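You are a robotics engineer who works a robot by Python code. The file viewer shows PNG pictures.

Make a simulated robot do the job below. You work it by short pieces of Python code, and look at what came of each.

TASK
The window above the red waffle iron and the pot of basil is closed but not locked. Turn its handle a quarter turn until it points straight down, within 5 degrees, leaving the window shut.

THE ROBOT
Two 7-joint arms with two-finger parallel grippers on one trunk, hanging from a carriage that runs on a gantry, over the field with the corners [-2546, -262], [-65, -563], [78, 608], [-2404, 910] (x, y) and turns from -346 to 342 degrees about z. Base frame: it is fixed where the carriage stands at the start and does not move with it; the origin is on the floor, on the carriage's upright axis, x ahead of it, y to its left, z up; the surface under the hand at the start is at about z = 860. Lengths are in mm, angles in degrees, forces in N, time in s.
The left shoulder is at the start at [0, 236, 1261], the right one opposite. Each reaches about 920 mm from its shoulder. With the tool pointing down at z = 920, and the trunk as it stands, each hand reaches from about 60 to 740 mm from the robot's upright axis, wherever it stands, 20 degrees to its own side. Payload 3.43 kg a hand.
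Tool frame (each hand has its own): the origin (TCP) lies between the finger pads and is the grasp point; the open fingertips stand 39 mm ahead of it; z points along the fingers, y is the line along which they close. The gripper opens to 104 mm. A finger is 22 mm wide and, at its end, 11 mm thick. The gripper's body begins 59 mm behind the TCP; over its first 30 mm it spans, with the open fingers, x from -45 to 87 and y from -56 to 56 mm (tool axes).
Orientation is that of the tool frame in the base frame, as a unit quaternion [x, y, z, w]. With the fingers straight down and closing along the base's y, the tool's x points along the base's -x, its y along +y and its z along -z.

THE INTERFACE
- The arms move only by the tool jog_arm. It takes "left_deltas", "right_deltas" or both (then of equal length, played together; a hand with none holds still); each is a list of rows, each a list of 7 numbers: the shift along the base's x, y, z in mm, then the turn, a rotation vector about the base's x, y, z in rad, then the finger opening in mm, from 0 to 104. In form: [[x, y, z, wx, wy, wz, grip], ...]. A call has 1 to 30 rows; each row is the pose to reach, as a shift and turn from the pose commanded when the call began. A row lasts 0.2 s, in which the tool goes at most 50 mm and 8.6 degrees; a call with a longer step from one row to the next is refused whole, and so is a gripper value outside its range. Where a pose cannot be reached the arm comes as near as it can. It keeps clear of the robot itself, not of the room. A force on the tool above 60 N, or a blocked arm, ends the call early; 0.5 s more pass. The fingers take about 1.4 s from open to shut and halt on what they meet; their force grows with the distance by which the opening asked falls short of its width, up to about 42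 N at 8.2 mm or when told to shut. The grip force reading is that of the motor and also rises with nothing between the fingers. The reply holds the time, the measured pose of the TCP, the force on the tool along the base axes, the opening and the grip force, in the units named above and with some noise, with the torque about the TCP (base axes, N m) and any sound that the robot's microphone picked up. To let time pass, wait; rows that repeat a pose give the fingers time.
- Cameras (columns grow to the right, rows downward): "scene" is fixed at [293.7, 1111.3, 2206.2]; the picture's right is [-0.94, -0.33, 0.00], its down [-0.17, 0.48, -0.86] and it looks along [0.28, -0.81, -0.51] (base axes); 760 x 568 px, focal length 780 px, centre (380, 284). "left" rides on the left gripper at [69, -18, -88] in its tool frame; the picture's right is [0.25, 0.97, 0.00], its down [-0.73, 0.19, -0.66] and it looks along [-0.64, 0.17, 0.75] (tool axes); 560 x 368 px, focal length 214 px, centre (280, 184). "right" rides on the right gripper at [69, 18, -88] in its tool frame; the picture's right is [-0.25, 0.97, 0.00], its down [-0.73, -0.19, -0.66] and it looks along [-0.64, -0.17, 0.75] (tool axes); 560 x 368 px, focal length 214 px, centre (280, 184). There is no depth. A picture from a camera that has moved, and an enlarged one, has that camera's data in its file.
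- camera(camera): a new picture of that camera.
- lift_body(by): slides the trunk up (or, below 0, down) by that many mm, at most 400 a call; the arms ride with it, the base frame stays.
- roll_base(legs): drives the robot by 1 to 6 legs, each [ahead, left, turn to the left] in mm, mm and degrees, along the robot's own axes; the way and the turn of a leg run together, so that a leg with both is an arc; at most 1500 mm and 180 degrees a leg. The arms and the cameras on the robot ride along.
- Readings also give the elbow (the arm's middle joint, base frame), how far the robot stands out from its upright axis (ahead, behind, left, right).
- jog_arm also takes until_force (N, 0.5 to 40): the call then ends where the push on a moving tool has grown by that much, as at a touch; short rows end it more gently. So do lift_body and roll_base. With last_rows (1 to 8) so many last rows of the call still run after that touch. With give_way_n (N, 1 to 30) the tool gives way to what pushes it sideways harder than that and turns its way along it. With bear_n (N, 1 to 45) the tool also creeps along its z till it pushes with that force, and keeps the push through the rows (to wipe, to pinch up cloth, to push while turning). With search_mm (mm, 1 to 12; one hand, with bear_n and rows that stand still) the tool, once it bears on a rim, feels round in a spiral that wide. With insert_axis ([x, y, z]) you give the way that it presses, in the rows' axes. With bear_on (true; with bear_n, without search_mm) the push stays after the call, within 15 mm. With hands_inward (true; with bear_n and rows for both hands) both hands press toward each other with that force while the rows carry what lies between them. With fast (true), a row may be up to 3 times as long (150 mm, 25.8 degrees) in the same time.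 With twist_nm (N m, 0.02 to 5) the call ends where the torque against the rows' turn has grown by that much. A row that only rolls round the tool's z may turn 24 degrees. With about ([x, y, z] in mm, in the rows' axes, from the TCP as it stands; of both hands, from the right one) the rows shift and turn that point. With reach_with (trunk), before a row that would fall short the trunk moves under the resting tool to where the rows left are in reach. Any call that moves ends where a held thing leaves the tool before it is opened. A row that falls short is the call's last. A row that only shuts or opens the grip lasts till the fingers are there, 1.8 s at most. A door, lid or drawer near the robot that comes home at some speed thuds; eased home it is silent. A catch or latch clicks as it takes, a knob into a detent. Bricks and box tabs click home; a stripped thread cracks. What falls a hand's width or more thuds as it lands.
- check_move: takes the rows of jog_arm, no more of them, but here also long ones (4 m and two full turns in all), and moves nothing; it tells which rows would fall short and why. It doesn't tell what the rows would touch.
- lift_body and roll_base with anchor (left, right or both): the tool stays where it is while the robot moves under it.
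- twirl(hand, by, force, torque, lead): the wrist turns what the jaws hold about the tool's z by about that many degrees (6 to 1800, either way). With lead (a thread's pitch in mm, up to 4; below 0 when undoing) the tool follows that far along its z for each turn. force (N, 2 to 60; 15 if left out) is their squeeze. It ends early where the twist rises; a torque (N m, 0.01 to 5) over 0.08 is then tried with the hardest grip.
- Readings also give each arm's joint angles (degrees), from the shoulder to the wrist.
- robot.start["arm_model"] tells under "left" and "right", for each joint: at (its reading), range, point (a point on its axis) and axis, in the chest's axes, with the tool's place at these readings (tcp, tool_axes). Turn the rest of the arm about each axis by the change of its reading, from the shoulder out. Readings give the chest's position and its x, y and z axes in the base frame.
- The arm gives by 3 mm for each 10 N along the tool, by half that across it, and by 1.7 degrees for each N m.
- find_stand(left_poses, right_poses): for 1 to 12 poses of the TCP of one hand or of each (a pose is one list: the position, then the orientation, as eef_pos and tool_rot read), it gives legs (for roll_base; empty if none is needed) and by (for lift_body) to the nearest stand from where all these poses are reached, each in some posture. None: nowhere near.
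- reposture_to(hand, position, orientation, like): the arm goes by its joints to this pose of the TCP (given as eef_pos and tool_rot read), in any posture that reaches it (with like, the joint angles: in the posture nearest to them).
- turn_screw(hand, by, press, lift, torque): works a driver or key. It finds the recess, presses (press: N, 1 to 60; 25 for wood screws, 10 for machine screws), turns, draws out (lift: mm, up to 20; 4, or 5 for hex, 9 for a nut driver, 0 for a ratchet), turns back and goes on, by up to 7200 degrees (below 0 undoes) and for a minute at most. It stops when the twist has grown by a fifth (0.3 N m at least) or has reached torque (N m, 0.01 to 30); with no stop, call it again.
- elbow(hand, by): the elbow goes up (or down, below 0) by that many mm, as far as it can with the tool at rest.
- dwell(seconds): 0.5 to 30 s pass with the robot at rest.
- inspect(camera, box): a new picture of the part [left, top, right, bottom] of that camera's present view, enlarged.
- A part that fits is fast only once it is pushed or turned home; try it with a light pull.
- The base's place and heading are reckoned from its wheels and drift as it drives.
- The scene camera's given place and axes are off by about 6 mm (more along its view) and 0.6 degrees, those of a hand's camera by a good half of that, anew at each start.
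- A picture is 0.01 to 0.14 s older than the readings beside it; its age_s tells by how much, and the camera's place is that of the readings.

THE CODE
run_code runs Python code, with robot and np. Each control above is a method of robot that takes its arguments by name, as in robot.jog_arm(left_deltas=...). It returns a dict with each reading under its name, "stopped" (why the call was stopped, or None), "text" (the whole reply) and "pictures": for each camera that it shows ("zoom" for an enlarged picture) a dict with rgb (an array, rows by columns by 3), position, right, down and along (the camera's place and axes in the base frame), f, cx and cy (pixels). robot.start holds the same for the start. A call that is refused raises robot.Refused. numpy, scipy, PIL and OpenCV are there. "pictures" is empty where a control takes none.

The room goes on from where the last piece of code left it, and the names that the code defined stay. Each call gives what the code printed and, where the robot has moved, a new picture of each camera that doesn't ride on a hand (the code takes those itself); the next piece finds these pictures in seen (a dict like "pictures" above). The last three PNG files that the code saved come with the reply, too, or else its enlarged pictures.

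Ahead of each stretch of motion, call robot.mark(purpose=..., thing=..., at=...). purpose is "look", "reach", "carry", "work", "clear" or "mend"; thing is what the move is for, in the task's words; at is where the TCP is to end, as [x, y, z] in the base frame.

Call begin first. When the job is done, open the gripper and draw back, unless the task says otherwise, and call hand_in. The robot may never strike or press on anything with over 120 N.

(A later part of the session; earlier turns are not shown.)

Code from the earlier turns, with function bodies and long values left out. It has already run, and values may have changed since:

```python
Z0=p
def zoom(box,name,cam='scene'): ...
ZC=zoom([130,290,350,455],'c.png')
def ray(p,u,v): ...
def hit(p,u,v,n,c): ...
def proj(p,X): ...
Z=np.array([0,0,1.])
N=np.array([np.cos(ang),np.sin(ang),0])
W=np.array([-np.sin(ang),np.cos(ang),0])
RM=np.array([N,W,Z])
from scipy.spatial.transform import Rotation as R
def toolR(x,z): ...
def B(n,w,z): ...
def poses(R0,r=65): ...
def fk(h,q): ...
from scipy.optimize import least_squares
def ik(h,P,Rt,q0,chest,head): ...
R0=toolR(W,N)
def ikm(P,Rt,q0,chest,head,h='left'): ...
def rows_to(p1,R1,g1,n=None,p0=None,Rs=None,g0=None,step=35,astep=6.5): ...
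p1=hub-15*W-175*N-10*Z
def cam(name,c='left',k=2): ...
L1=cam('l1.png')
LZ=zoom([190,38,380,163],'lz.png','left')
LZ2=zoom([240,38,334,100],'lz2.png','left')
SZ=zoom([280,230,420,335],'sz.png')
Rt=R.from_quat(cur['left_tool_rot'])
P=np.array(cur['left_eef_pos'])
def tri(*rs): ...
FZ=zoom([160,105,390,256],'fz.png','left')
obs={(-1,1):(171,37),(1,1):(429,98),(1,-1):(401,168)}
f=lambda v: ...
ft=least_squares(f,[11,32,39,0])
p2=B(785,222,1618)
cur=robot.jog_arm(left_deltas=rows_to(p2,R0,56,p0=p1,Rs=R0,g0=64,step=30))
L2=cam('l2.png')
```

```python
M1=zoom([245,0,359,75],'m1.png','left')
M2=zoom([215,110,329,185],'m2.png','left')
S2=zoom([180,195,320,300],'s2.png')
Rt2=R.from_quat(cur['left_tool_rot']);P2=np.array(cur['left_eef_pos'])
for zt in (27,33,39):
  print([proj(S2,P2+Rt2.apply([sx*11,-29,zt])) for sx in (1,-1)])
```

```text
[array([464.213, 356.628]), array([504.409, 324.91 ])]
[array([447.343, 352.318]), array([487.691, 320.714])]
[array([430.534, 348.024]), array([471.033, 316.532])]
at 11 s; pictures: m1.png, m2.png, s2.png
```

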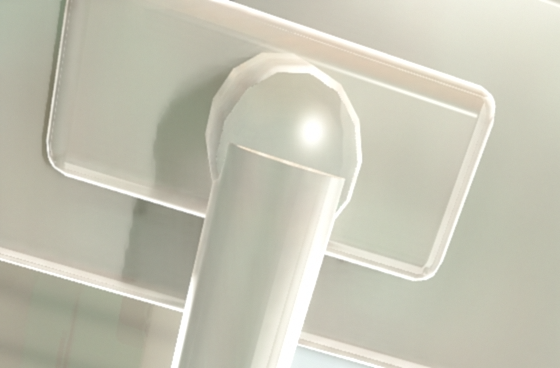

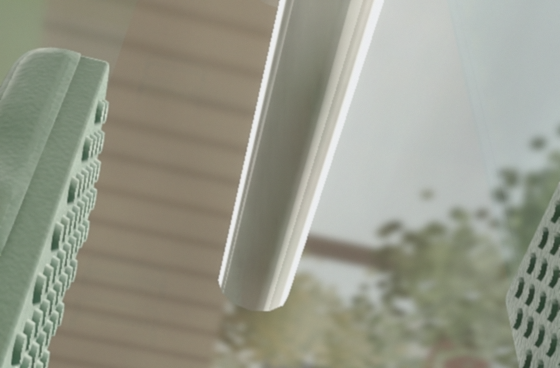

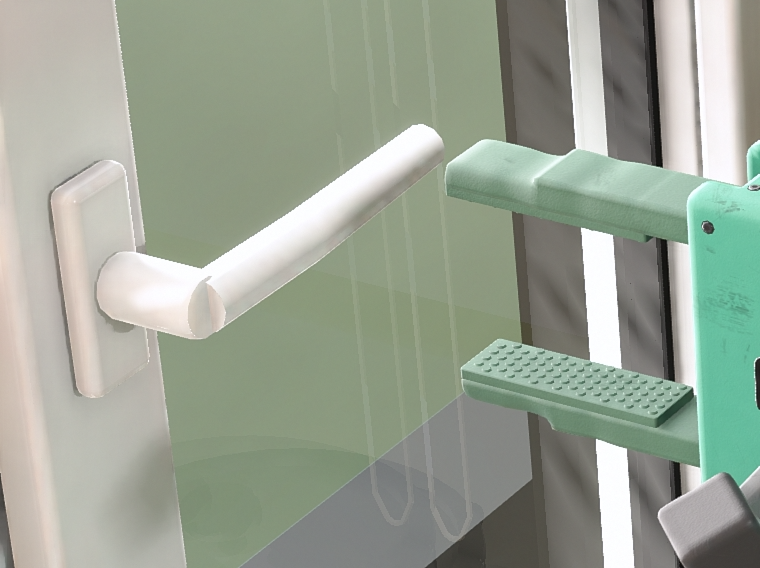

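```python
du,dv=-4*1.16,12*1.16
for nm,a,b,c in (('neck end',(305,358),(LZ2,271,215),(M1,288,155)),('root lo',None,(LZ2,227,208),(M1,231,143)),('root hi',(305,326),(LZ2,311,232),(M1,346,178)),('tip',(560,168),(LZ,221,347),(M2,255,293)),('pl top far',None,(LZ2,392,273),(M1,428,279)),('pl bot far',None,(LZ2,107,194),(M1,53,168)),('pl top near',None,(LZ2,430,147),(M1,491,93))):
    X,e=tri(ray(*b),ray(*c));print(nm,RM@X,e)
    if a: X,e=tri(ray(*b),ray(*c),ray(Z0,a[0]-du,a[1]-dv));print('    3v',RM@X,e)
# horizontal lines -> window direction
def hdir(p,a,b):
    n=np.cross(ray(p,*a)[1],ray(p,*b)[1]);d=np.cross(n,Z);d/=np.linalg.norm(d);d*=np.sign(d[1]);return np.degrees(np.arctan2(d[0],d[1]))
print(hdir(L1,(70/2,47/2),(207/2,390/2)),hdir(L1,(946/2,283/2),(783/2,440/2)),hdir(L2,(0,262/2),(117/2,427/2)),hdir(L2,(1108/2,285/2),(803/2,528/2)))
def vtilt(p,a,b):
    n=np.cross(ray(p,*a)[1],ray(p,*b)[1]);d=np.cross(n,N);d/=np.linalg.norm(d);d*=np.sign(d[2]);return np.degrees(np.arctan2(d@W,d[2]))
print(vtilt(L2,(125/2,2/2),(1040/2,262/2)))
```

```text
neck end [ 883.836  276.491 1619.494] [0.7, 0.7]
    3v [ 867.681  278.492 1618.226] [1.7, 1.5, 1.1]
root lo [ 881.026  276.061 1610.504] [0.4, 0.4]
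root hi [ 881.3    276.117 1628.219] [0.7, 0.7]
    3v [ 867.323  277.731 1626.728] [1.5, 1.5, 1.4]
tip [ 852.741  172.888 1616.794] [0.9, 0.9]
    3v [ 870.39   160.137 1618.784] [1.2, 1.1, 0.6]
pl top far [ 924.763  261.949 1655.597] [0.4, 0.4]
pl bot far [ 921.401  262.108 1584.459] [1.0, 1.0]
pl top near [ 921.884  290.556 1654.301] [0.7, 0.7]
6.634805555233548 3.914072384796714 4.818337720844227 6.672273262341807
0.3729896561977864
at 11 s; pictures: none, as the robot has not moved
```

```python
p3=B(864,216,1618.5)
robot.mark(purpose='reach',thing='window handle',at=[float(v) for v in p3])
cur=robot.jog_arm(left_deltas=rows_to(p3,R0,44,p0=p2,Rs=R0,g0=56,step=20));print(cur['text'])
L3=cam('l3.png')
S3=zoom([170,195,310,300],'s3.png')
```

```text
time_s: 12.0
left_eef_pos: [882.7, 111.5, 1618.7]
left_tool_rot: [0.529, 0.47, 0.47, 0.527]
left_force: [0.0, 0.5, -0.2]
left_moment: [0.0, 0.0, 0.01]
left_opening: 44.8
left_grasp_force: 0.0
left_joint angles: [4.8, 50.0, 46.1, 34.0, 140.3, 50.4, 96.6]
left_elbow: [387.0, 266.3, 1406.0]
right_eef_pos: [289.4, -119.4, 1194.9]
right_tool_rot: [0.253, 0.968, 0.0, 0.0]
right_force: [0.0, 0.1, 0.0]
right_moment: [-0.01, 0.06, 0.0]
right_opening: 104.0
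right_grasp_force: 0.0
right_joint angles: [-16.4, -39.2, 93.1, 64.3, 105.5, 164.2, 121.9]
right_elbow: [-52.7, -42.1, 1263.2]
left joints allow a turn about the tool's z of: [280.0, -80.0]
trunk travel left (down, up): [-625.0, 15.0]
robot x, y, heading: [17.7, 175.5, -29.3]
stands out: [820.0, 183.0, 418.0, 336.0]
chest position: [15.3, 176.6, 1454.6]
chest axes: [[0.8722, -0.4891, 0.0], [0.4891, 0.8722, 0.0], [0.0, 0.0, 1.0]]
at 12 s; pictures: scene, l3.png, s3.png
```

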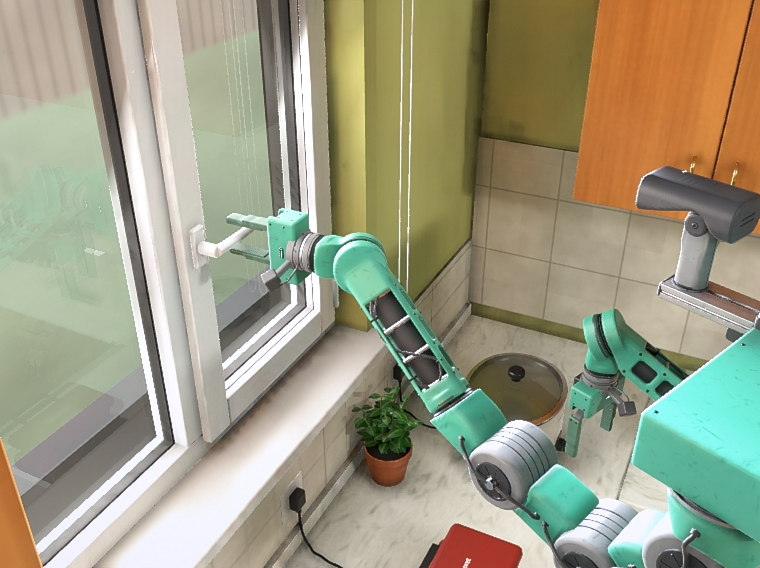

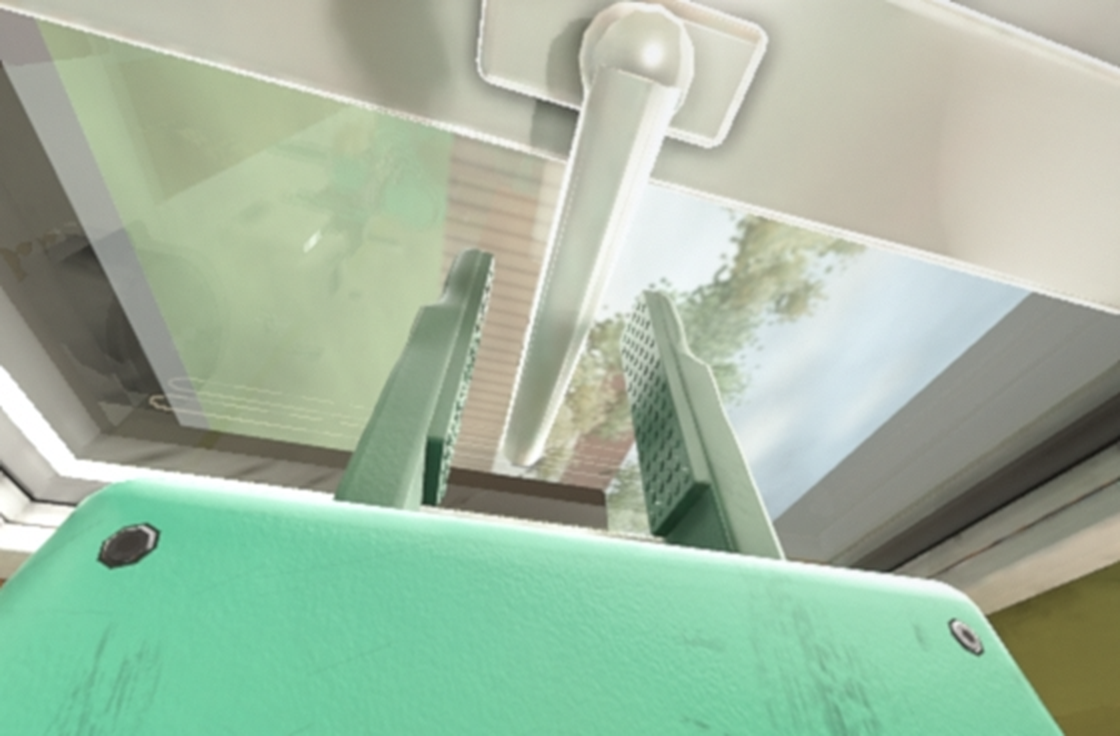

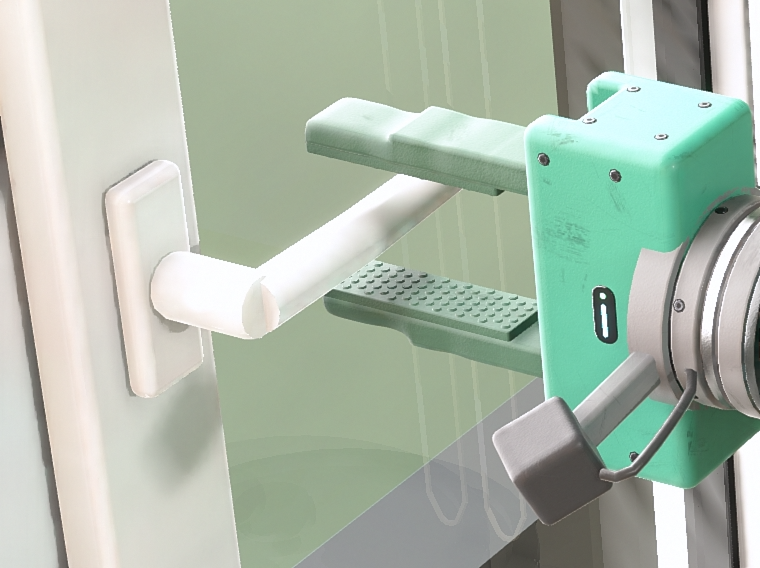

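```python
M3=zoom([262,0,376,75],'m3.png','left')
for nm,a,b,c,d in (('root lo',None,(LZ2,227,208),(M1,231,143),(L3,598/2,66/2)),('root hi',(305,326),(LZ2,311,232),(M1,346,178),(L3,680/2,90/2)),('tip',(560,168),(LZ,221,347),(M2,255,293),(L3,523/2,452/2)),('pl top far',None,(LZ2,392,273),(M1,428,279),(L3,716/2,146/2)),('pl bot far',None,(LZ2,107,194),(M1,53,168),(L3,481/2,76/2)),('pl top near',None,(LZ2,430,147),(M1,491,93),(L3,765/2,32/2))):
    X,e=tri(ray(*b),ray(*c),ray(*d));print(nm,RM@X,e)
    if a: X,e=tri(ray(*d),ray(Z0,a[0]-du,a[1]-dv));print('    scene',RM@X,e)
Rt3=R.from_quat(cur['left_tool_rot']);P3=np.array(cur['left_eef_pos']);print(RM@P3)
print([proj(S3,P3+Rt3.apply([sx*11,-23,27])) for sx in (1,-1)])
print([2*proj(L3,P3+Rt3.apply([11,sy*23,27])) for sy in (1,-1)],2*proj(L3,P3))
```

```text
root lo [ 877.844  276.669 1610.658] [0.1, 0.8, 0.7]
root hi [ 875.756  277.123 1627.655] [0.6, 1.1, 0.5]
    scene [ 867.262  277.303 1626.715] [1.1, 1.1]
tip [ 875.829  156.754 1619.609] [1.0, 1.6, 1.0]
    scene [ 870.367  161.853 1619.764] [1.4, 1.4]
pl top far [ 913.151  264.245 1653.394] [0.6, 1.3, 0.8]
pl bot far [ 918.075  262.984 1584.555] [1.0, 1.1, 0.5]
pl top near [ 913.526  291.332 1652.831] [0.6, 1.3, 0.7]
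[ 862.836  217.038 1618.7  ]
[array([310.835, 277.272]), array([352.685, 247.27 ])]
[array([641.337, 283.015]), array([489.554, 246.612])] [557.951 351.732]
at 12 s; pictures: m3.png
```

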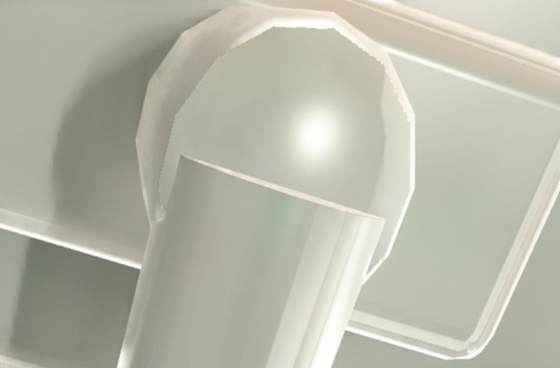

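```python
d=4*N
robot.mark(purpose='reach',thing='window handle',at=[float(v) for v in p3+d])
cur=robot.jog_arm(left_deltas=[[*map(float,d),0,0,0,34],[*map(float,d),0,0,0,6]]);print(cur['text'])
print(RM@np.array(cur['left_eef_pos']),RM@np.array(cur['left_force']),RM@np.array(cur['left_moment']))
L4=cam('l4.png')
S4=zoom([170,195,310,300],'s4.png')
hubc=B(872,277,1619)
ab=hubc-np.array(cur['left_eef_pos'])
rows=[[0,0,0,*map(float,N*np.radians(a)),6] for a in np.linspace(5,90,18)]
try: print(robot.check_move(left_deltas=rows,about=[float(v) for v in ab])['text'])
except Exception as e: print(e)
```

```text
time_s: 13.8
left_eef_pos: [887.5, 108.1, 1618.7]
left_tool_rot: [0.529, 0.47, 0.47, 0.527]
left_force: [-0.1, -0.2, -2.1]
left_moment: [-0.09, -0.05, 0.17]
left_opening: 17.0
left_grasp_force: 40.7
left_joint angles: [4.9, 51.0, 45.2, 33.3, 140.3, 49.8, 97.1]
left_elbow: [386.2, 265.3, 1407.9]
right_eef_pos: [289.0, -119.5, 1194.7]
right_tool_rot: [0.253, 0.968, 0.0, 0.0]
right_force: [0.3, -0.2, -0.1]
right_moment: [-0.01, 0.0, -0.01]
right_opening: 104.0
right_grasp_force: 0.1
right_joint angles: [-16.4, -39.2, 93.1, 64.3, 105.5, 164.2, 121.9]
right_elbow: [-52.7, -42.1, 1263.2]
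left joints allow a turn about the tool's z of: [280.0, -80.0]
trunk travel left (down, up): [-625.0, 15.0]
robot x, y, heading: [17.7, 175.5, -29.3]
stands out: [819.0, 183.0, 419.0, 336.0]
chest position: [15.1, 176.6, 1454.5]
chest axes: [[0.8722, -0.4891, -0.0004], [0.4891, 0.8722, -0.0002], [0.0004, -0.0001, 1.0]]
[ 868.011  214.242 1618.7  ] [-0.075 -0.211 -2.1  ] [-0.083 -0.06   0.17 ]
every row is in reach
at 14 s; pictures: scene, l4.png, s4.png
```

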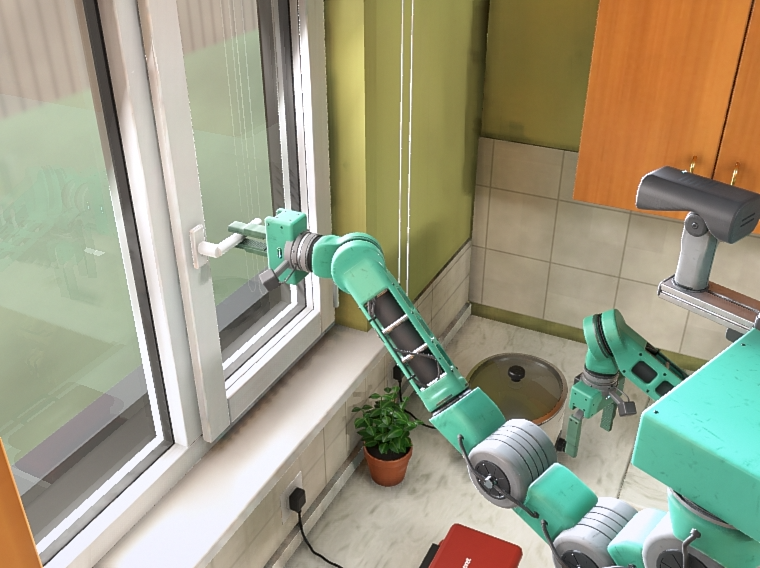

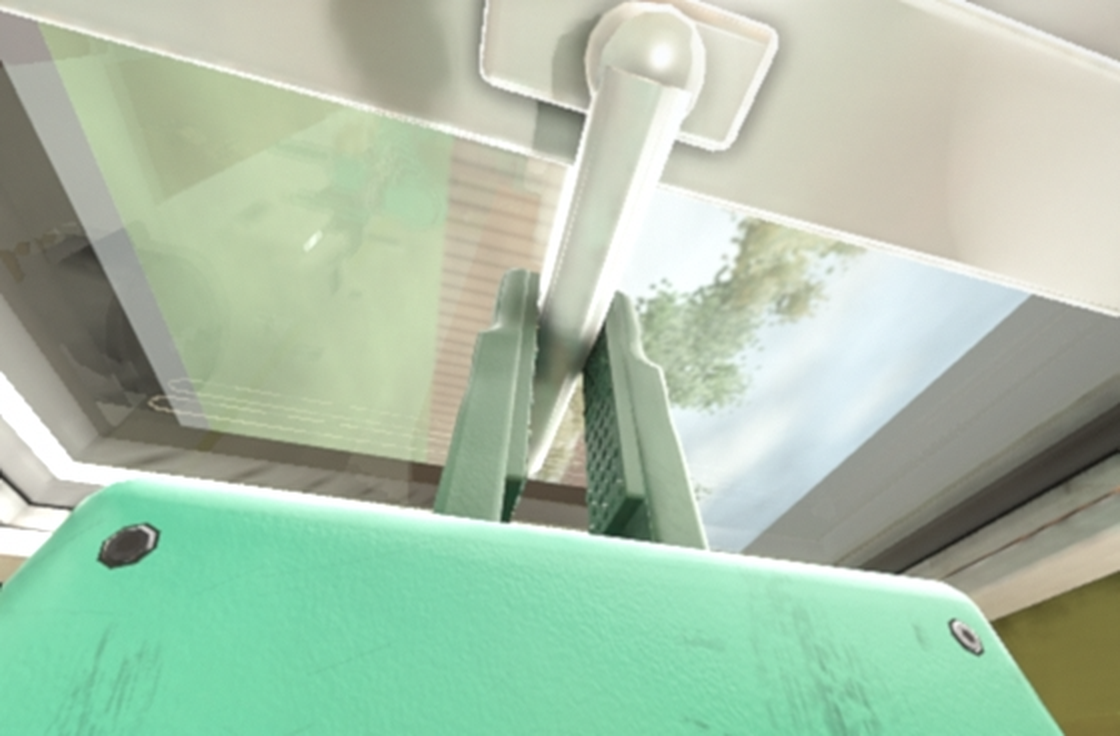

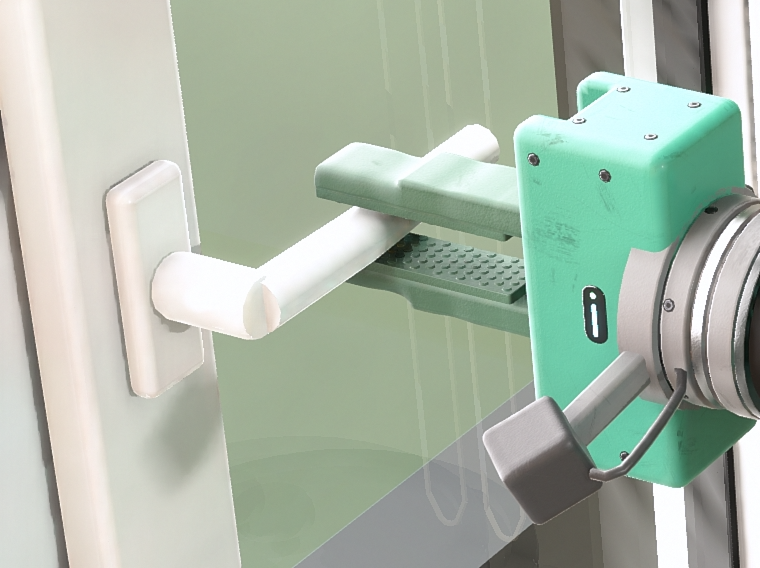

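```python
Pg=np.array(cur['left_eef_pos']);Rg=R.from_quat(cur['left_tool_rot'])
ab=62*W
robot.mark(purpose='work',thing='window handle',at=[float(v) for v in Pg+ab-62*Z])
angs=[2.5]+list(np.linspace(7.5,87.5,17))+[90]
rows=[[0,0,0,*map(float,N*np.radians(a)),6] for a in angs]
cur=robot.jog_arm(left_deltas=rows,about=[float(v) for v in ab],until_force=38);print(cur['text'])
def rep():
    print('pos',RM@np.array(cur['left_eef_pos']),'F',RM@np.array(cur['left_force']),'M',RM@np.array(cur['left_moment']),'turn',np.degrees(RM@(R.from_quat(cur['left_tool_rot'])*Rg.inv()).as_rotvec()))
rep()
L5=cam('l5.png')
S5=zoom([150,210,330,345],'s5.png')
```

```text
time_s: 16.9
left_eef_pos: [884.5, 120.9, 1596.4]
left_tool_rot: [0.651, 0.229, 0.642, 0.336]
left_force: [7.1, -5.5, 1.5]
left_moment: [-1.03, 0.05, -0.26]
left_opening: 26.9
left_grasp_force: 42.0
left_joint angles: [6.2, 42.5, 51.9, 33.3, 144.3, 43.5, 54.8]
left_elbow: [375.1, 277.7, 1385.8]
right_eef_pos: [291.2, -119.0, 1196.7]
right_tool_rot: [0.251, 0.968, 0.0, 0.001]
right_force: [0.6, -0.1, -0.2]
right_moment: [0.0, -0.01, 0.04]
right_opening: 104.0
right_grasp_force: 0.1
right_joint angles: [-16.4, -39.3, 93.3, 64.2, 105.4, 164.3, 121.9]
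right_elbow: [-50.3, -38.2, 1263.9]
left joints allow a turn about the tool's z of: [230.0, -120.0]
trunk travel left (down, up): [-629.0, 11.0]
robot x, y, heading: [18.7, 175.7, -29.2]
stands out: [817.0, 183.0, 421.0, 336.0]
chest position: [15.8, 176.6, 1454.2]
chest axes: [[0.873, -0.4878, 0.0006], [0.4878, 0.873, -0.0001], [-0.0005, 0.0004, 1.0]]
stopped in row 12 (left hand): the force on the tool changed by as much as was asked; the commanded pose now lies on the row's line, as far along as the tool got
pos [ 863.49   226.587 1596.4  ] F [ 7.711 -4.605  1.5  ] M [-1.029 -0.074 -0.26 ] turn [42.851 -3.174 -0.518]
at 17 s; pictures: scene, l5.png, s5.png
```

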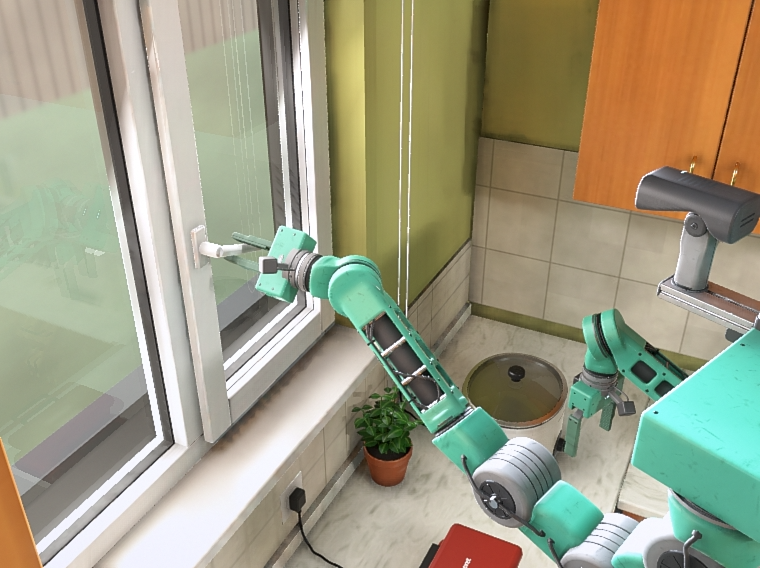

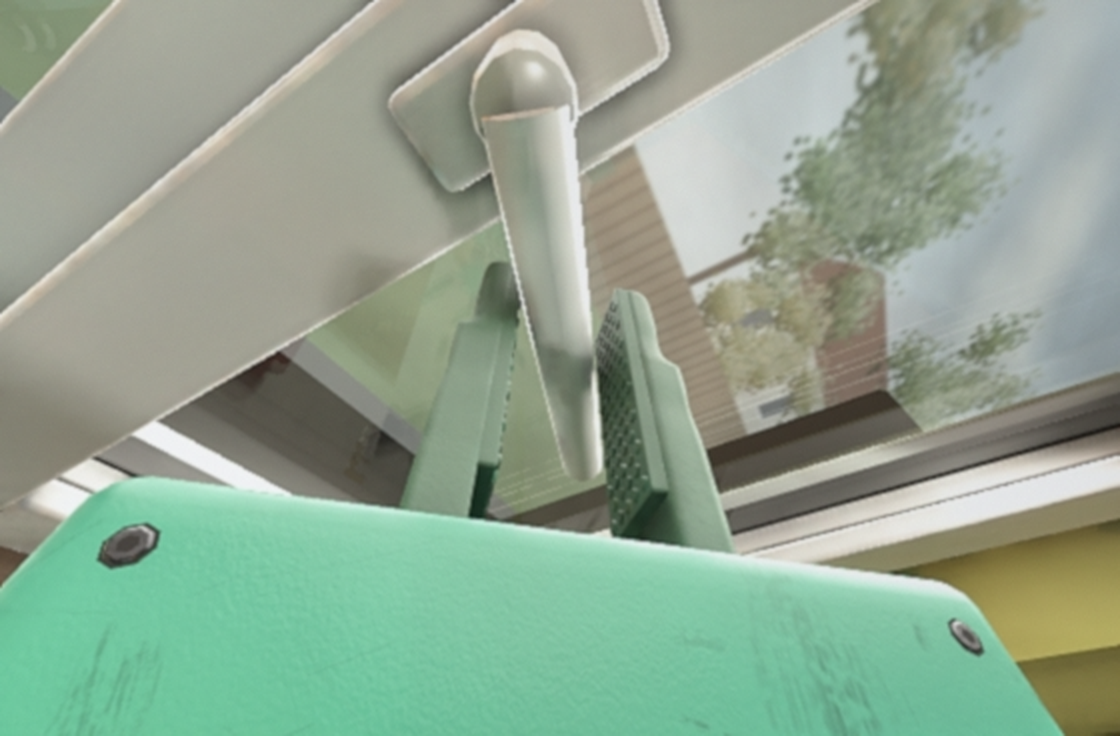

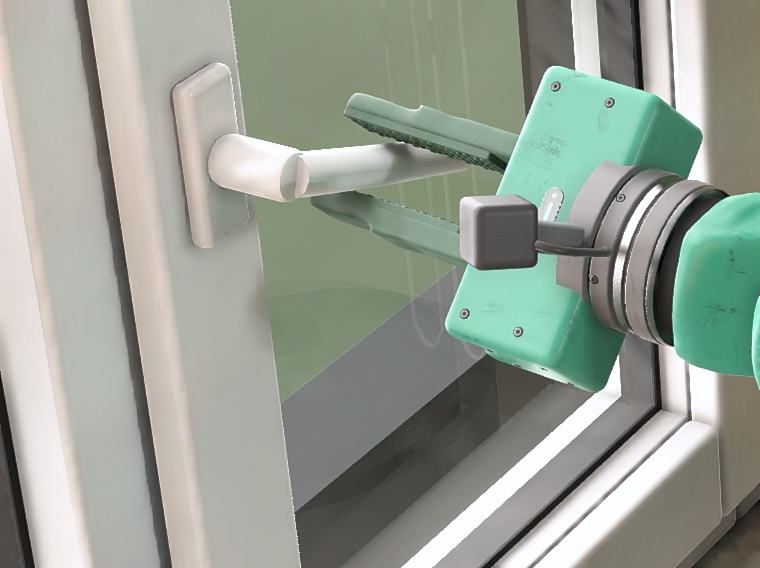

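```python
Z5=zoom([170,195,290,285],'z5.png')
ZC5=zoom([130,290,350,455],'c5.png')
import cv2
def shift(a,b,box):
    x0,y0,x1,y1=box
    def e(p):
        g=cv2.GaussianBlur(cv2.cvtColor(p['rgb'],cv2.COLOR_RGB2GRAY).astype(np.float32),(0,0),1.5)
        return np.sqrt(np.hypot(cv2.Sobel(g,cv2.CV_32F,1,0),cv2.Sobel(g,cv2.CV_32F,0,1)))
    A=e(a)[y0:y1,x0:x1];m=25;Bb=e(b)[y0-m:y1+m,x0-m:x1+m]
    r=cv2.matchTemplate(Bb,A,cv2.TM_CCOEFF_NORMED);_,v,_,l=cv2.minMaxLoc(r);return l[0]-m,l[1]-m,round(v,2)
print('plate',shift(Z0,Z5,(110,170,225,270)),shift(Z0,Z5,(130,410,260,480)))
print('sash corner',shift(ZC,ZC5,(255,440,350,535)),'fixed frame',shift(ZC,ZC5,(70,450,215,540)),'hinge',shift(ZC,ZC5,(600,30,730,160)))
r=robot.camera(camera='left');print(r['text'])
```

```text
plate (9, 3, 0.93) (9, 2, 0.83)
sash corner (4, 1, 0.68) fixed frame (0, 0, 1.0) hinge (0, 1, 0.88)
taken
at 17 s; pictures: z5.png, c5.png
```

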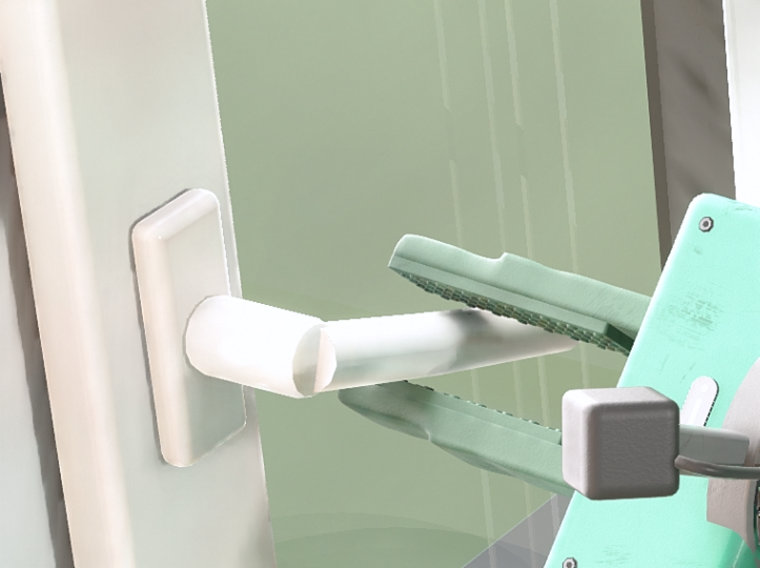

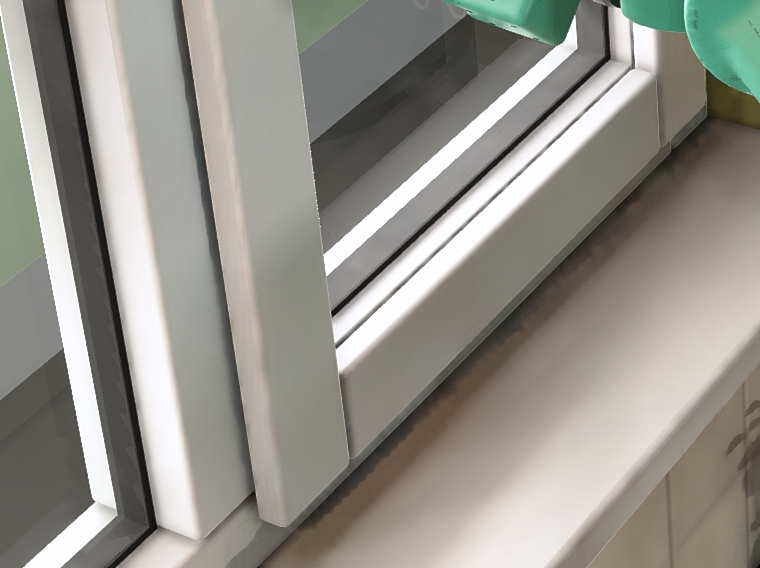

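```python
def lever(p,a,b,n=872):
    A=RM@hit(p,*a,N,n);Bq=RM@hit(p,*b,N,n);d=Bq-A
    return A,Bq,np.degrees(np.arctan2(-d[2],-d[1])),np.linalg.norm(d)
print(lever(L3,(639/2,78/2),(523/2,452/2),875))
print(lever(L4,(648/2,79/2),(529/2,462/2),875))
print(lever(L5,(527/2,113/2),(583/2,465/2),873))
print(lever(Z0,(305,358),(560,168),866))
print(lever(Z5,(314,361),(568,326),864))
```

```text
(array([ 875.   ,  277.307, 1619.37 ]), array([ 875.   ,  158.256, 1620.332]), np.float64(-0.4628132813471325), np.float64(119.05484291995663))
(array([ 875.   ,  277.712, 1616.059]), array([ 875.   ,  157.33 , 1618.694]), np.float64(-1.2537490198447396), np.float64(120.41128642307594))
(array([ 873.   ,  275.371, 1615.852]), array([ 873.   ,  164.211, 1573.549]), np.float64(20.83450489685983), np.float64(118.93714017765774))
(array([ 866.   ,  281.677, 1617.183]), array([ 866.   ,  168.069, 1619.549]), np.float64(-1.1927629467834113), np.float64(113.63229948769454))
(array([ 864.   ,  280.798, 1616.383]), array([ 864.   ,  173.561, 1574.772]), np.float64(21.20774146541112), np.float64(115.02685916063805))
at 17 s; pictures: none, as the robot has not moved
```

```python
Pn=np.array(cur['left_eef_pos']);Rn=R.from_quat(cur['left_tool_rot'])
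Rw=R.from_rotvec(N*np.radians(21))*Rg
w=(Rw*Rn.inv()).as_rotvec();d=8*N
robot.mark(purpose='mend',thing='window handle',at=[float(v) for v in Pn+d])
rows=[[*map(float,d*t),*map(float,w*t),6] for t in np.linspace(0.2,1,5)]
rows+= [rows[-1]]*2
cur=robot.jog_arm(left_deltas=rows,until_force=35);print(cur['text']);rep()
L6=cam('l6.png');Z6=zoom([170,195,290,285],'z6.png')
print('plate',shift(Z0,Z6,(110,170,225,270)),shift(Z0,Z6,(130,410,260,480)))
```

```text
time_s: 18.5
left_eef_pos: [887.0, 121.8, 1598.0]
left_tool_rot: [0.61, 0.362, 0.562, 0.426]
left_force: [-12.9, 1.4, 1.5]
left_mean force: [-12.83, 2.05, 0.85]
left_moment: [-0.61, 0.07, -0.08]
left_opening: 17.1
left_grasp_force: 40.3
left_joint angles: [5.8, 46.2, 48.2, 34.3, 141.5, 48.8, 74.8]
left_elbow: [381.7, 271.9, 1392.6]
right_eef_pos: [289.0, -119.4, 1195.9]
right_tool_rot: [0.253, 0.967, 0.0, 0.0]
right_force: [-0.6, -0.8, -0.3]
right_mean force: [0.35, -0.01, 0.15]
right_moment: [-0.01, -0.02, 0.0]
right_opening: 104.0
right_grasp_force: 0.0
right_joint angles: [-16.4, -39.2, 93.1, 64.2, 105.5, 164.2, 121.9]
right_elbow: [-50.7, -42.8, 1264.4]
left joints allow a turn about the tool's z of: [250.0, -100.0]
trunk travel left (down, up): [-629.0, 11.0]
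robot x, y, heading: [18.5, 175.4, -29.3]
stands out: [815.0, 184.0, 428.0, 336.0]
chest position: [14.9, 176.7, 1454.6]
chest axes: [[0.8723, -0.489, -0.0005], [0.489, 0.8723, -0.0003], [0.0006, 0.0, 1.0]]
pos [ 865.864  227.781 1598.   ] F [-12.975  -0.164   1.5  ] M [-0.614 -0.004 -0.08 ] turn [22.041  0.347  0.087]
plate (9, 3, 0.93) (9, 2, 0.75)
at 19 s; pictures: scene, l6.png, z6.png
```

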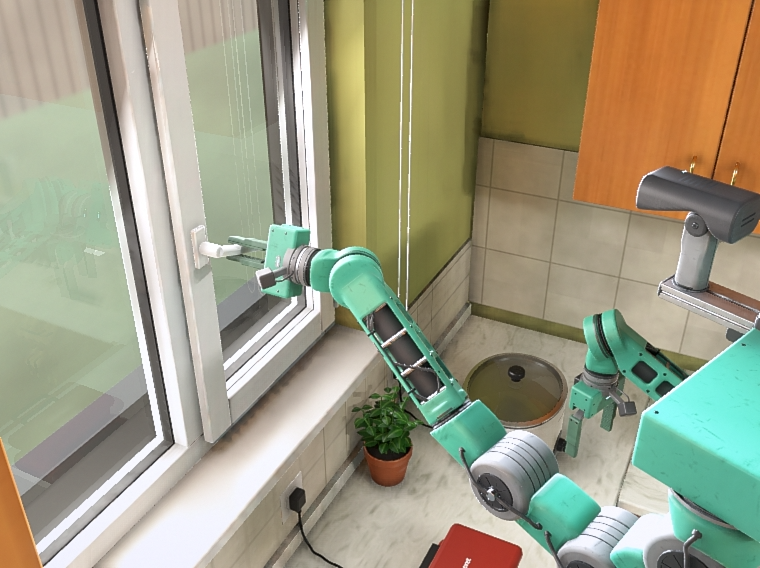

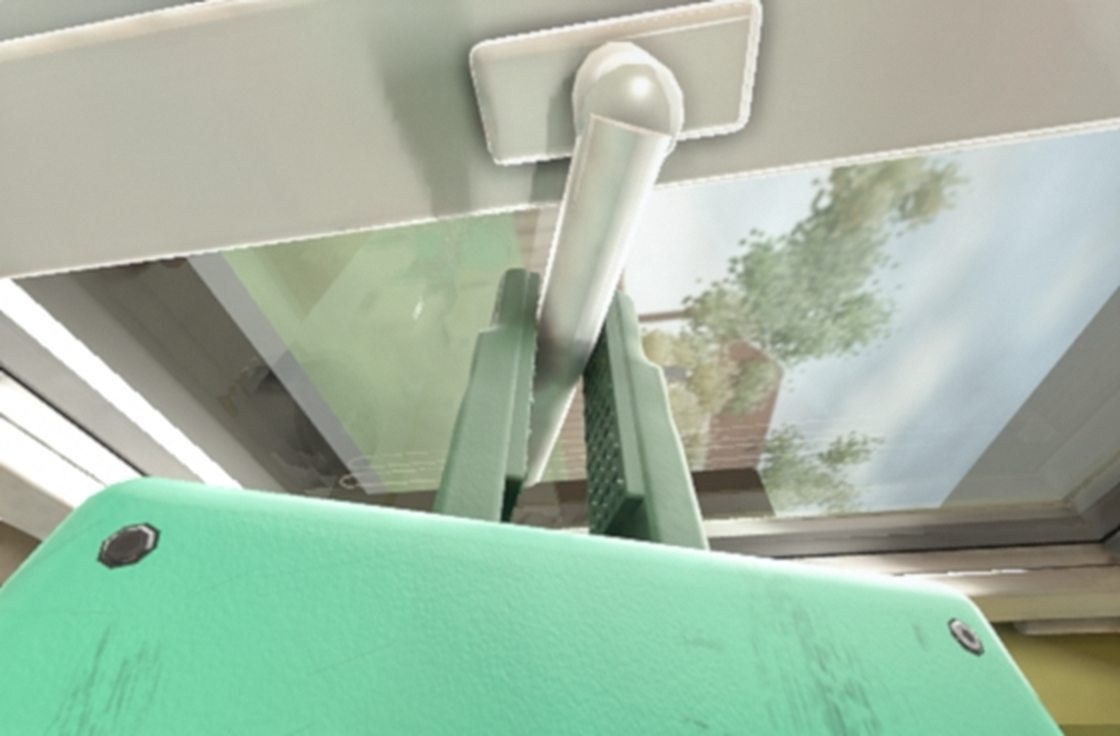

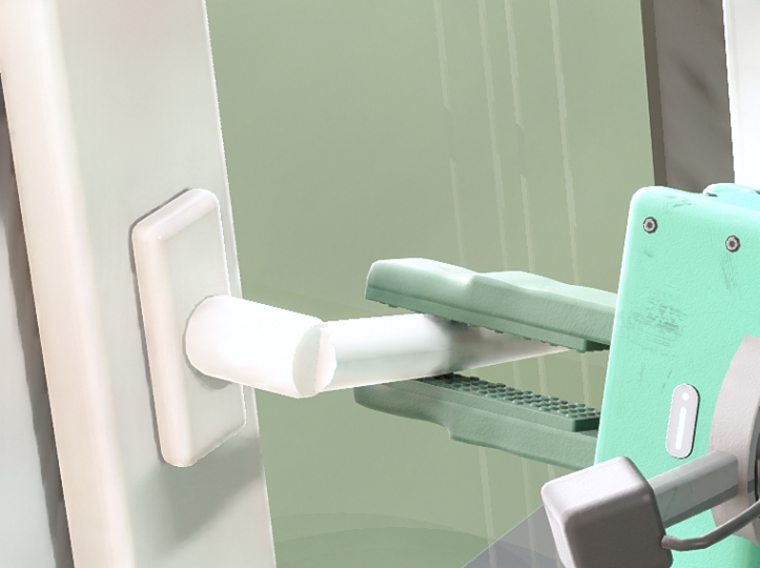

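```python
hubc=B(872,277,1618)
def arc(da,n,**kw):
    global cur
    Pn=np.array(cur['left_eef_pos']);ab=hubc-Pn;ab-=N*(ab@N)
    rows=[[0,0,0,*map(float,N*np.radians(a)),6] for a in np.linspace(da/n,da,n)]
    rows+=[rows[-1]]*kw.pop('hold',0)
    cur=robot.jog_arm(left_deltas=rows,about=[float(v) for v in ab],**kw);print(cur['text']);rep()
def endp(da):
    Pn=np.array(cur['left_eef_pos']);return [float(v) for v in hubc+R.from_rotvec(N*np.radians(da)).apply(Pn-hubc)]
robot.mark(purpose='mend',thing='window handle',at=endp(-12))
arc(-12,3,hold=3,bear_n=22)
L7=cam('l7.png');Z7=zoom([170,195,290,285],'z7.png')
print('plate',shift(Z0,Z7,(110,170,225,270)),shift(Z0,Z7,(130,410,260,480)))
```

```text
time_s: 19.9
left_eef_pos: [889.7, 120.9, 1597.3]
left_tool_rot: [0.587, 0.408, 0.526, 0.461]
left_force: [-22.2, 13.8, -5.9]
left_mean force: [-19.34, 11.68, -5.39]
left_moment: [1.41, 0.02, -0.02]
left_opening: 19.7
left_grasp_force: 42.6
left_joint angles: [5.9, 48.5, 46.0, 34.2, 141.5, 49.8, 82.5]
left_elbow: [387.0, 270.3, 1399.0]
right_eef_pos: [287.9, -118.6, 1193.6]
right_tool_rot: [0.253, 0.967, 0.0, -0.001]
right_force: [-0.2, -0.2, 0.6]
right_mean force: [-0.15, -0.25, 0.08]
right_moment: [-0.02, 0.01, 0.01]
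right_opening: 104.0
right_grasp_force: 0.1
right_joint angles: [-16.4, -39.2, 93.2, 64.2, 105.5, 164.3, 121.9]
right_elbow: [-50.7, -42.8, 1264.4]
left joints allow a turn about the tool's z of: [270.0, -90.0]
trunk travel left (down, up): [-629.0, 11.0]
robot x, y, heading: [18.4, 175.5, -29.3]
stands out: [818.0, 185.0, 431.0, 336.0]
chest position: [14.2, 176.1, 1454.9]
chest axes: [[0.8724, -0.4888, -0.0026], [0.4888, 0.8724, -0.0003], [0.0024, -0.001, 1.0]]
pos [ 868.652  227.213 1597.3  ] F [-23.701  11.025  -5.9  ] M [ 1.397  0.19  -0.02 ] turn [13.85   1.216  0.054]
plate (0, 0, 0.97) (0, 0, 0.82)
at 20 s; pictures: scene, l7.png, z7.png
```

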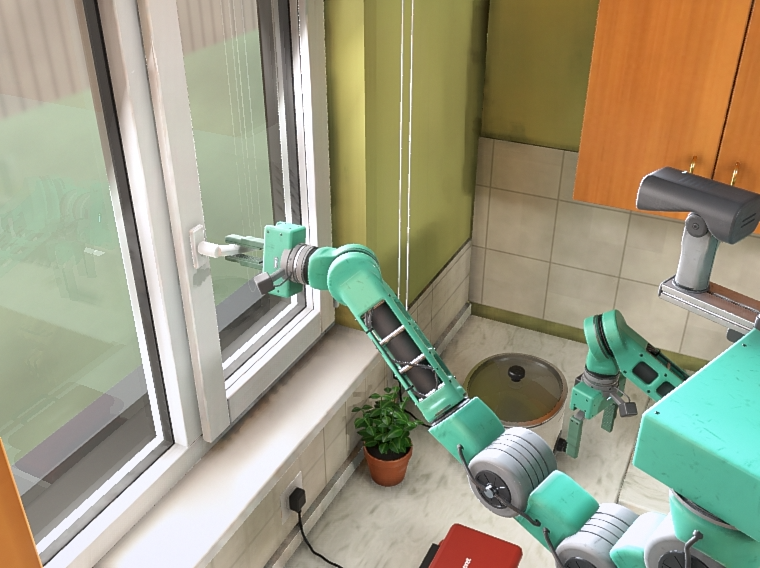

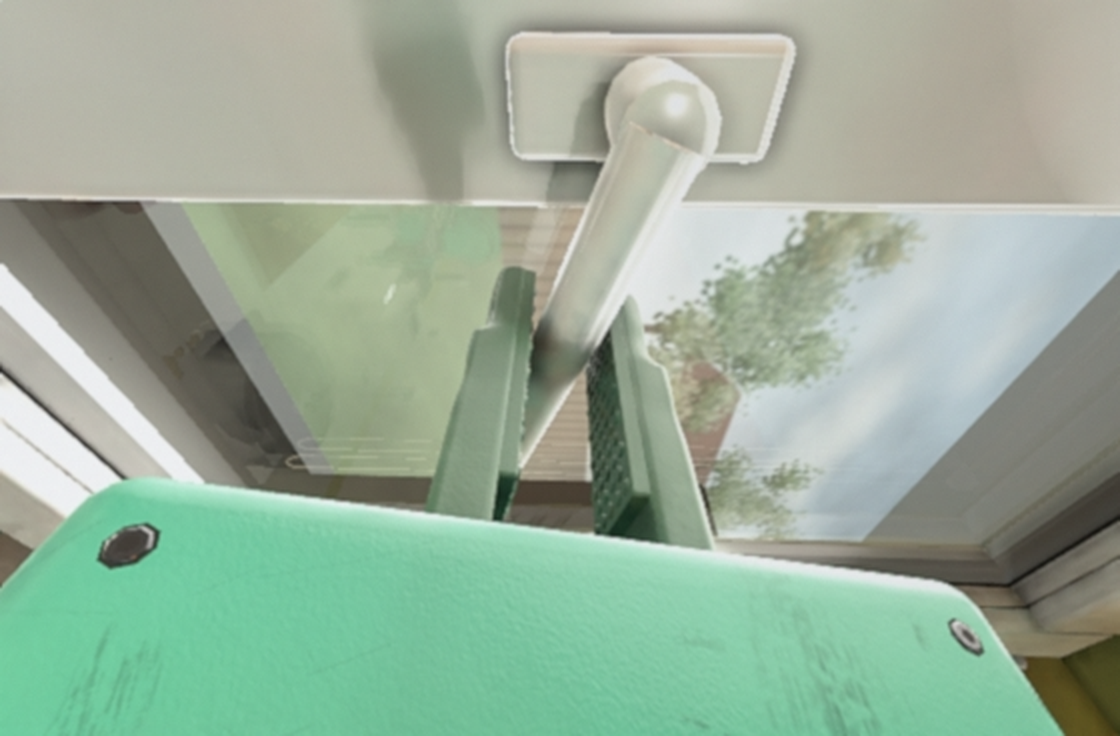

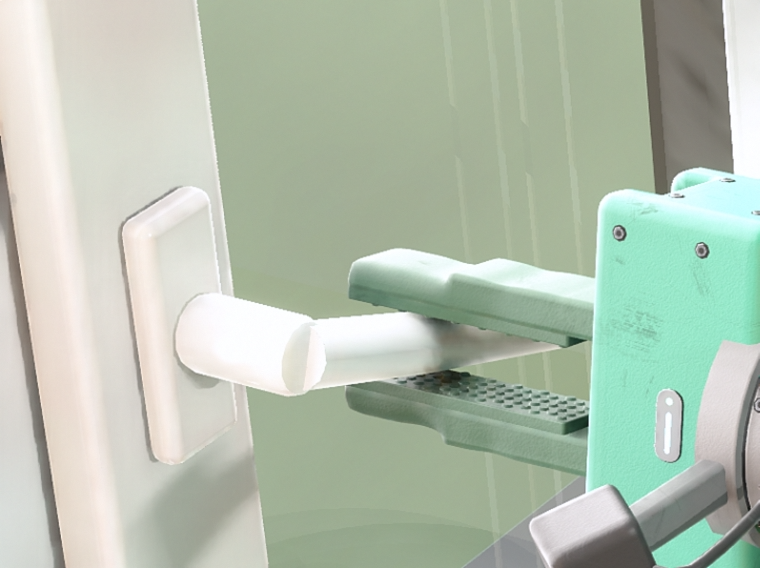

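```python
def on(a,r,n): return B(n,277-r*np.cos(np.radians(a)),1618-r*np.sin(np.radians(a)))
def Ra(a): return R.from_rotvec(N*np.radians(a))*R0
tgt=on(21,98,869)
robot.mark(purpose='mend',thing='window handle',at=[float(v) for v in tgt])
d=on(21,54,0)-on(10,54,0)-7*N;w=N*np.radians(11)
rows=[[*map(float,d*.5),*map(float,w*.5),6],[*map(float,d),*map(float,w),6],[*map(float,d),*map(float,w),36]]
cur=robot.jog_arm(left_deltas=rows);print(cur['stopped'],cur['left_opening']);rep()
if not cur['stopped'] and np.linalg.norm(cur['left_force'])<5:
    cur=robot.jog_arm(left_deltas=rows_to(tgt,Ra(21),36,g0=36,step=15));print(cur['text']);rep()
L8=cam('l8.png');Z8=zoom([170,195,290,285],'z8.png')
print('plate',shift(Z0,Z8,(110,170,225,270)),shift(Z0,Z8,(130,410,260,480)))
```

```text
None 35.9
pos [ 867.642  225.58  1593.1  ] F [ 0.223 -0.174  0.   ] M [-0.006 -0.031 -0.03 ] turn [22.243  0.706 -0.028]
time_s: 23.2
left_eef_pos: [884.0, 77.8, 1583.5]
left_tool_rot: [0.606, 0.365, 0.557, 0.435]
left_force: [-1.0, -0.6, -0.6]
left_moment: [0.01, -0.01, 0.02]
left_opening: 35.9
left_grasp_force: 0.0
left_joint angles: [2.1, 49.1, 43.1, 33.6, 135.2, 47.3, 82.4]
left_elbow: [381.4, 249.9, 1392.1]
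right_eef_pos: [289.4, -119.0, 1195.3]
right_tool_rot: [0.253, 0.967, 0.0, 0.0]
right_force: [-0.1, -0.4, 0.5]
right_moment: [0.01, 0.02, 0.0]
right_opening: 104.0
right_grasp_force: 0.2
right_joint angles: [-16.4, -39.2, 93.1, 64.3, 105.5, 164.2, 121.9]
right_elbow: [-50.7, -42.8, 1264.4]
left joints allow a turn about the tool's z of: [260.0, -90.0]
trunk travel left (down, up): [-629.0, 11.0]
robot x, y, heading: [18.5, 175.4, -29.3]
stands out: [840.0, 183.0, 390.0, 336.0]
chest position: [15.0, 176.7, 1456.4]
chest axes: [[0.8722, -0.4891, -0.0001], [0.4891, 0.8722, -0.0001], [0.0001, 0.0, 1.0]]
pos [ 868.187  183.741 1583.5  ] F [-0.92  -0.716 -0.6  ] M [ 0.011 -0.009  0.02 ] turn [20.843 -0.016 -0.305]
plate (2, 1, 0.95) (2, 0, 0.95)
at 23 s; pictures: scene, l8.png, z8.png
```

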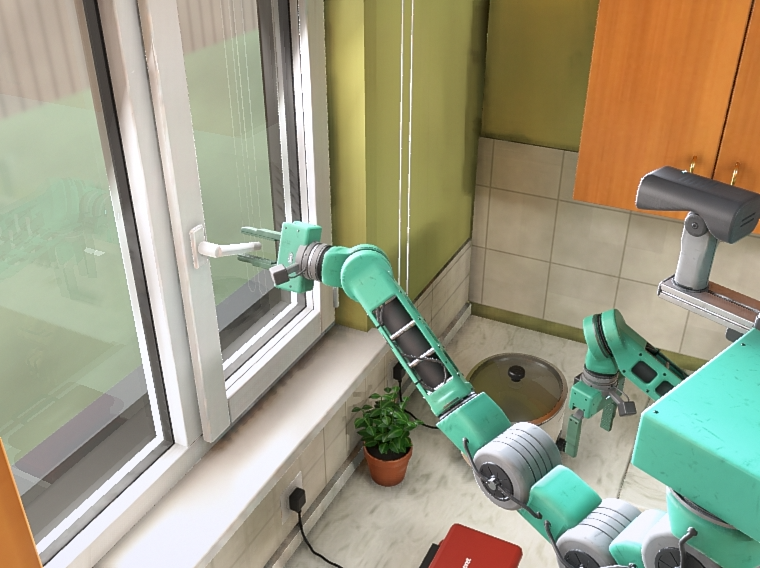

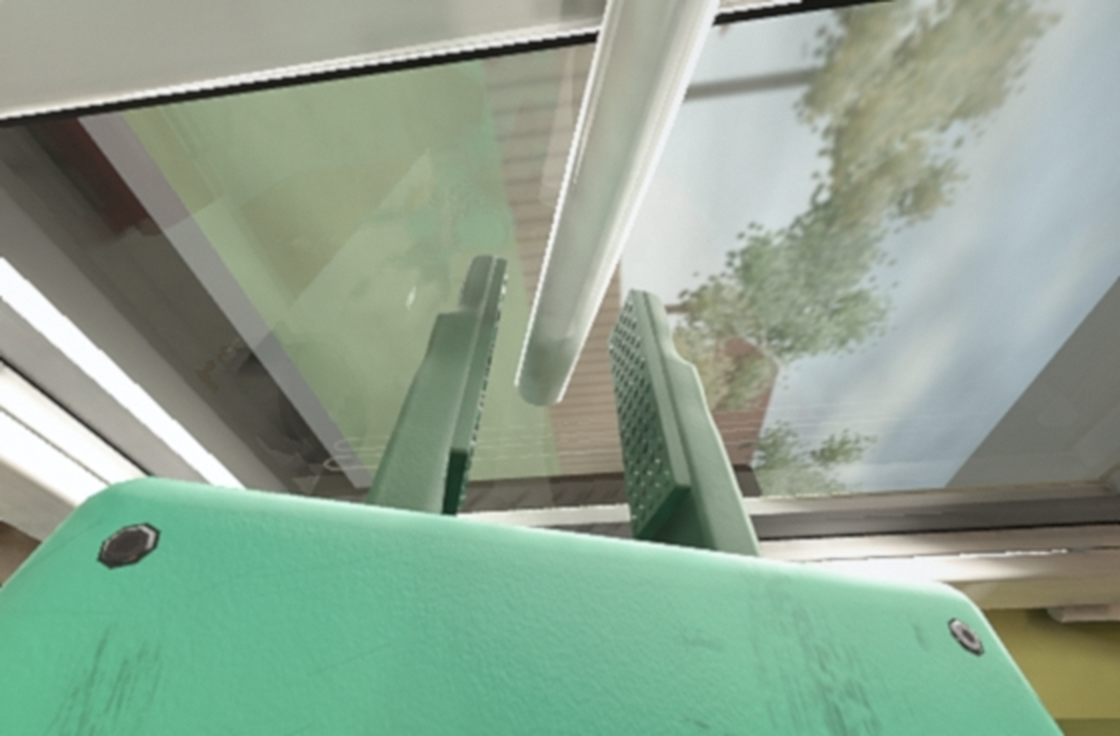

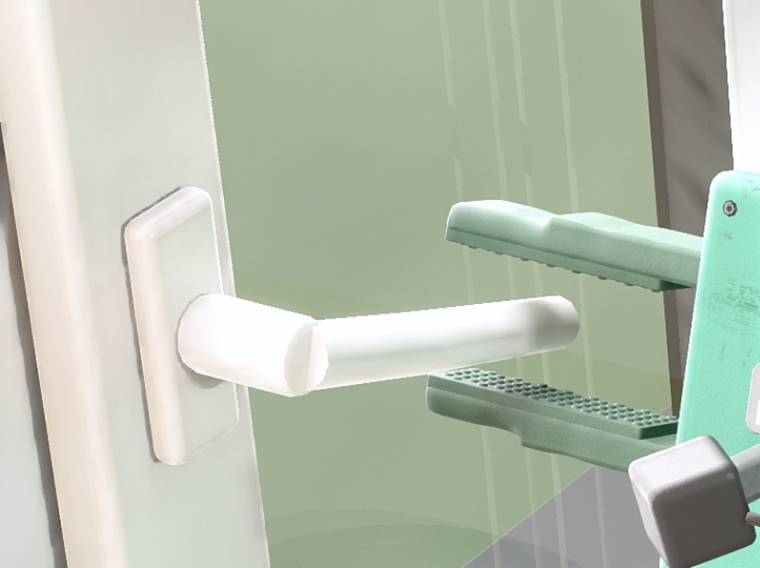

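```python
robot.mark(purpose='work',thing='window handle',at=endp(69))
cur=robot.jog_arm(left_deltas=[[0,0,0,0,0,0,4]]);print(cur['stopped'],cur['left_opening'],cur['left_grasp_force']);rep()
def arc(da,n,g=4,**kw):
    global cur
    Pn=np.array(cur['left_eef_pos']);ab=hubc-Pn;ab-=N*(ab@N)
    rows=[[0,0,0,*map(float,N*np.radians(a)),g] for a in np.linspace(da/n,da,n)]
    rows+=[rows[-1]]*kw.pop('hold',0)
    cur=robot.jog_arm(left_deltas=rows,about=[float(v) for v in ab],**kw);print(cur['text']);rep()
if 10<cur['left_opening']<20:
    arc(69,20,bear_n=15,until_force=40)
L9=cam('l9.png');Z9=zoom([170,195,290,285],'z9.png');S9=zoom([150,210,330,345],'s9.png')
print('plate',shift(Z0,Z9,(110,170,225,270)))
```

```text
None 16.8 41.5
pos [ 870.669  184.042 1581.   ] F [1.311 2.476 0.8  ] M [-0.058 -0.017  0.17 ] turn [20.901  0.16  -0.136]
time_s: 29.7
left_eef_pos: [897.2, 159.0, 1519.3]
left_tool_rot: [0.708, -0.036, 0.702, 0.063]
left_force: [-14.7, -17.7, -0.1]
left_moment: [-0.8, 0.08, -0.16]
left_opening: 19.3
left_grasp_force: 42.0
left_joint angles: [10.3, 31.7, 58.8, 30.9, 149.9, 38.7, 9.1]
left_elbow: [361.0, 302.4, 1355.9]
right_eef_pos: [288.8, -120.6, 1194.7]
right_tool_rot: [0.253, 0.967, -0.001, -0.001]
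right_force: [-0.8, 0.5, -0.5]
right_moment: [0.01, 0.02, 0.0]
right_opening: 104.0
right_grasp_force: 0.1
right_joint angles: [-16.4, -39.2, 93.1, 64.2, 105.5, 164.2, 121.9]
right_elbow: [-50.7, -42.8, 1264.4]
left joints allow a turn about the tool's z of: [190.0, -170.0]
trunk travel left (down, up): [-629.0, 11.0]
robot x, y, heading: [18.5, 175.4, -29.3]
stands out: [807.0, 184.0, 449.0, 337.0]
chest position: [14.8, 175.6, 1455.6]
chest axes: [[0.8722, -0.4892, -0.0007], [0.4892, 0.8722, -0.0019], [0.0015, 0.0013, 1.0]]
pos [ 871.507  265.939 1519.3  ] F [-12.46  -19.342  -0.1  ] M [-0.804 -0.017 -0.16 ] turn [87.676 -0.483 -1.452]
plate (0, 0, 0.97)
at 30 s; pictures: scene, l9.png, z9.png, s9.png
```

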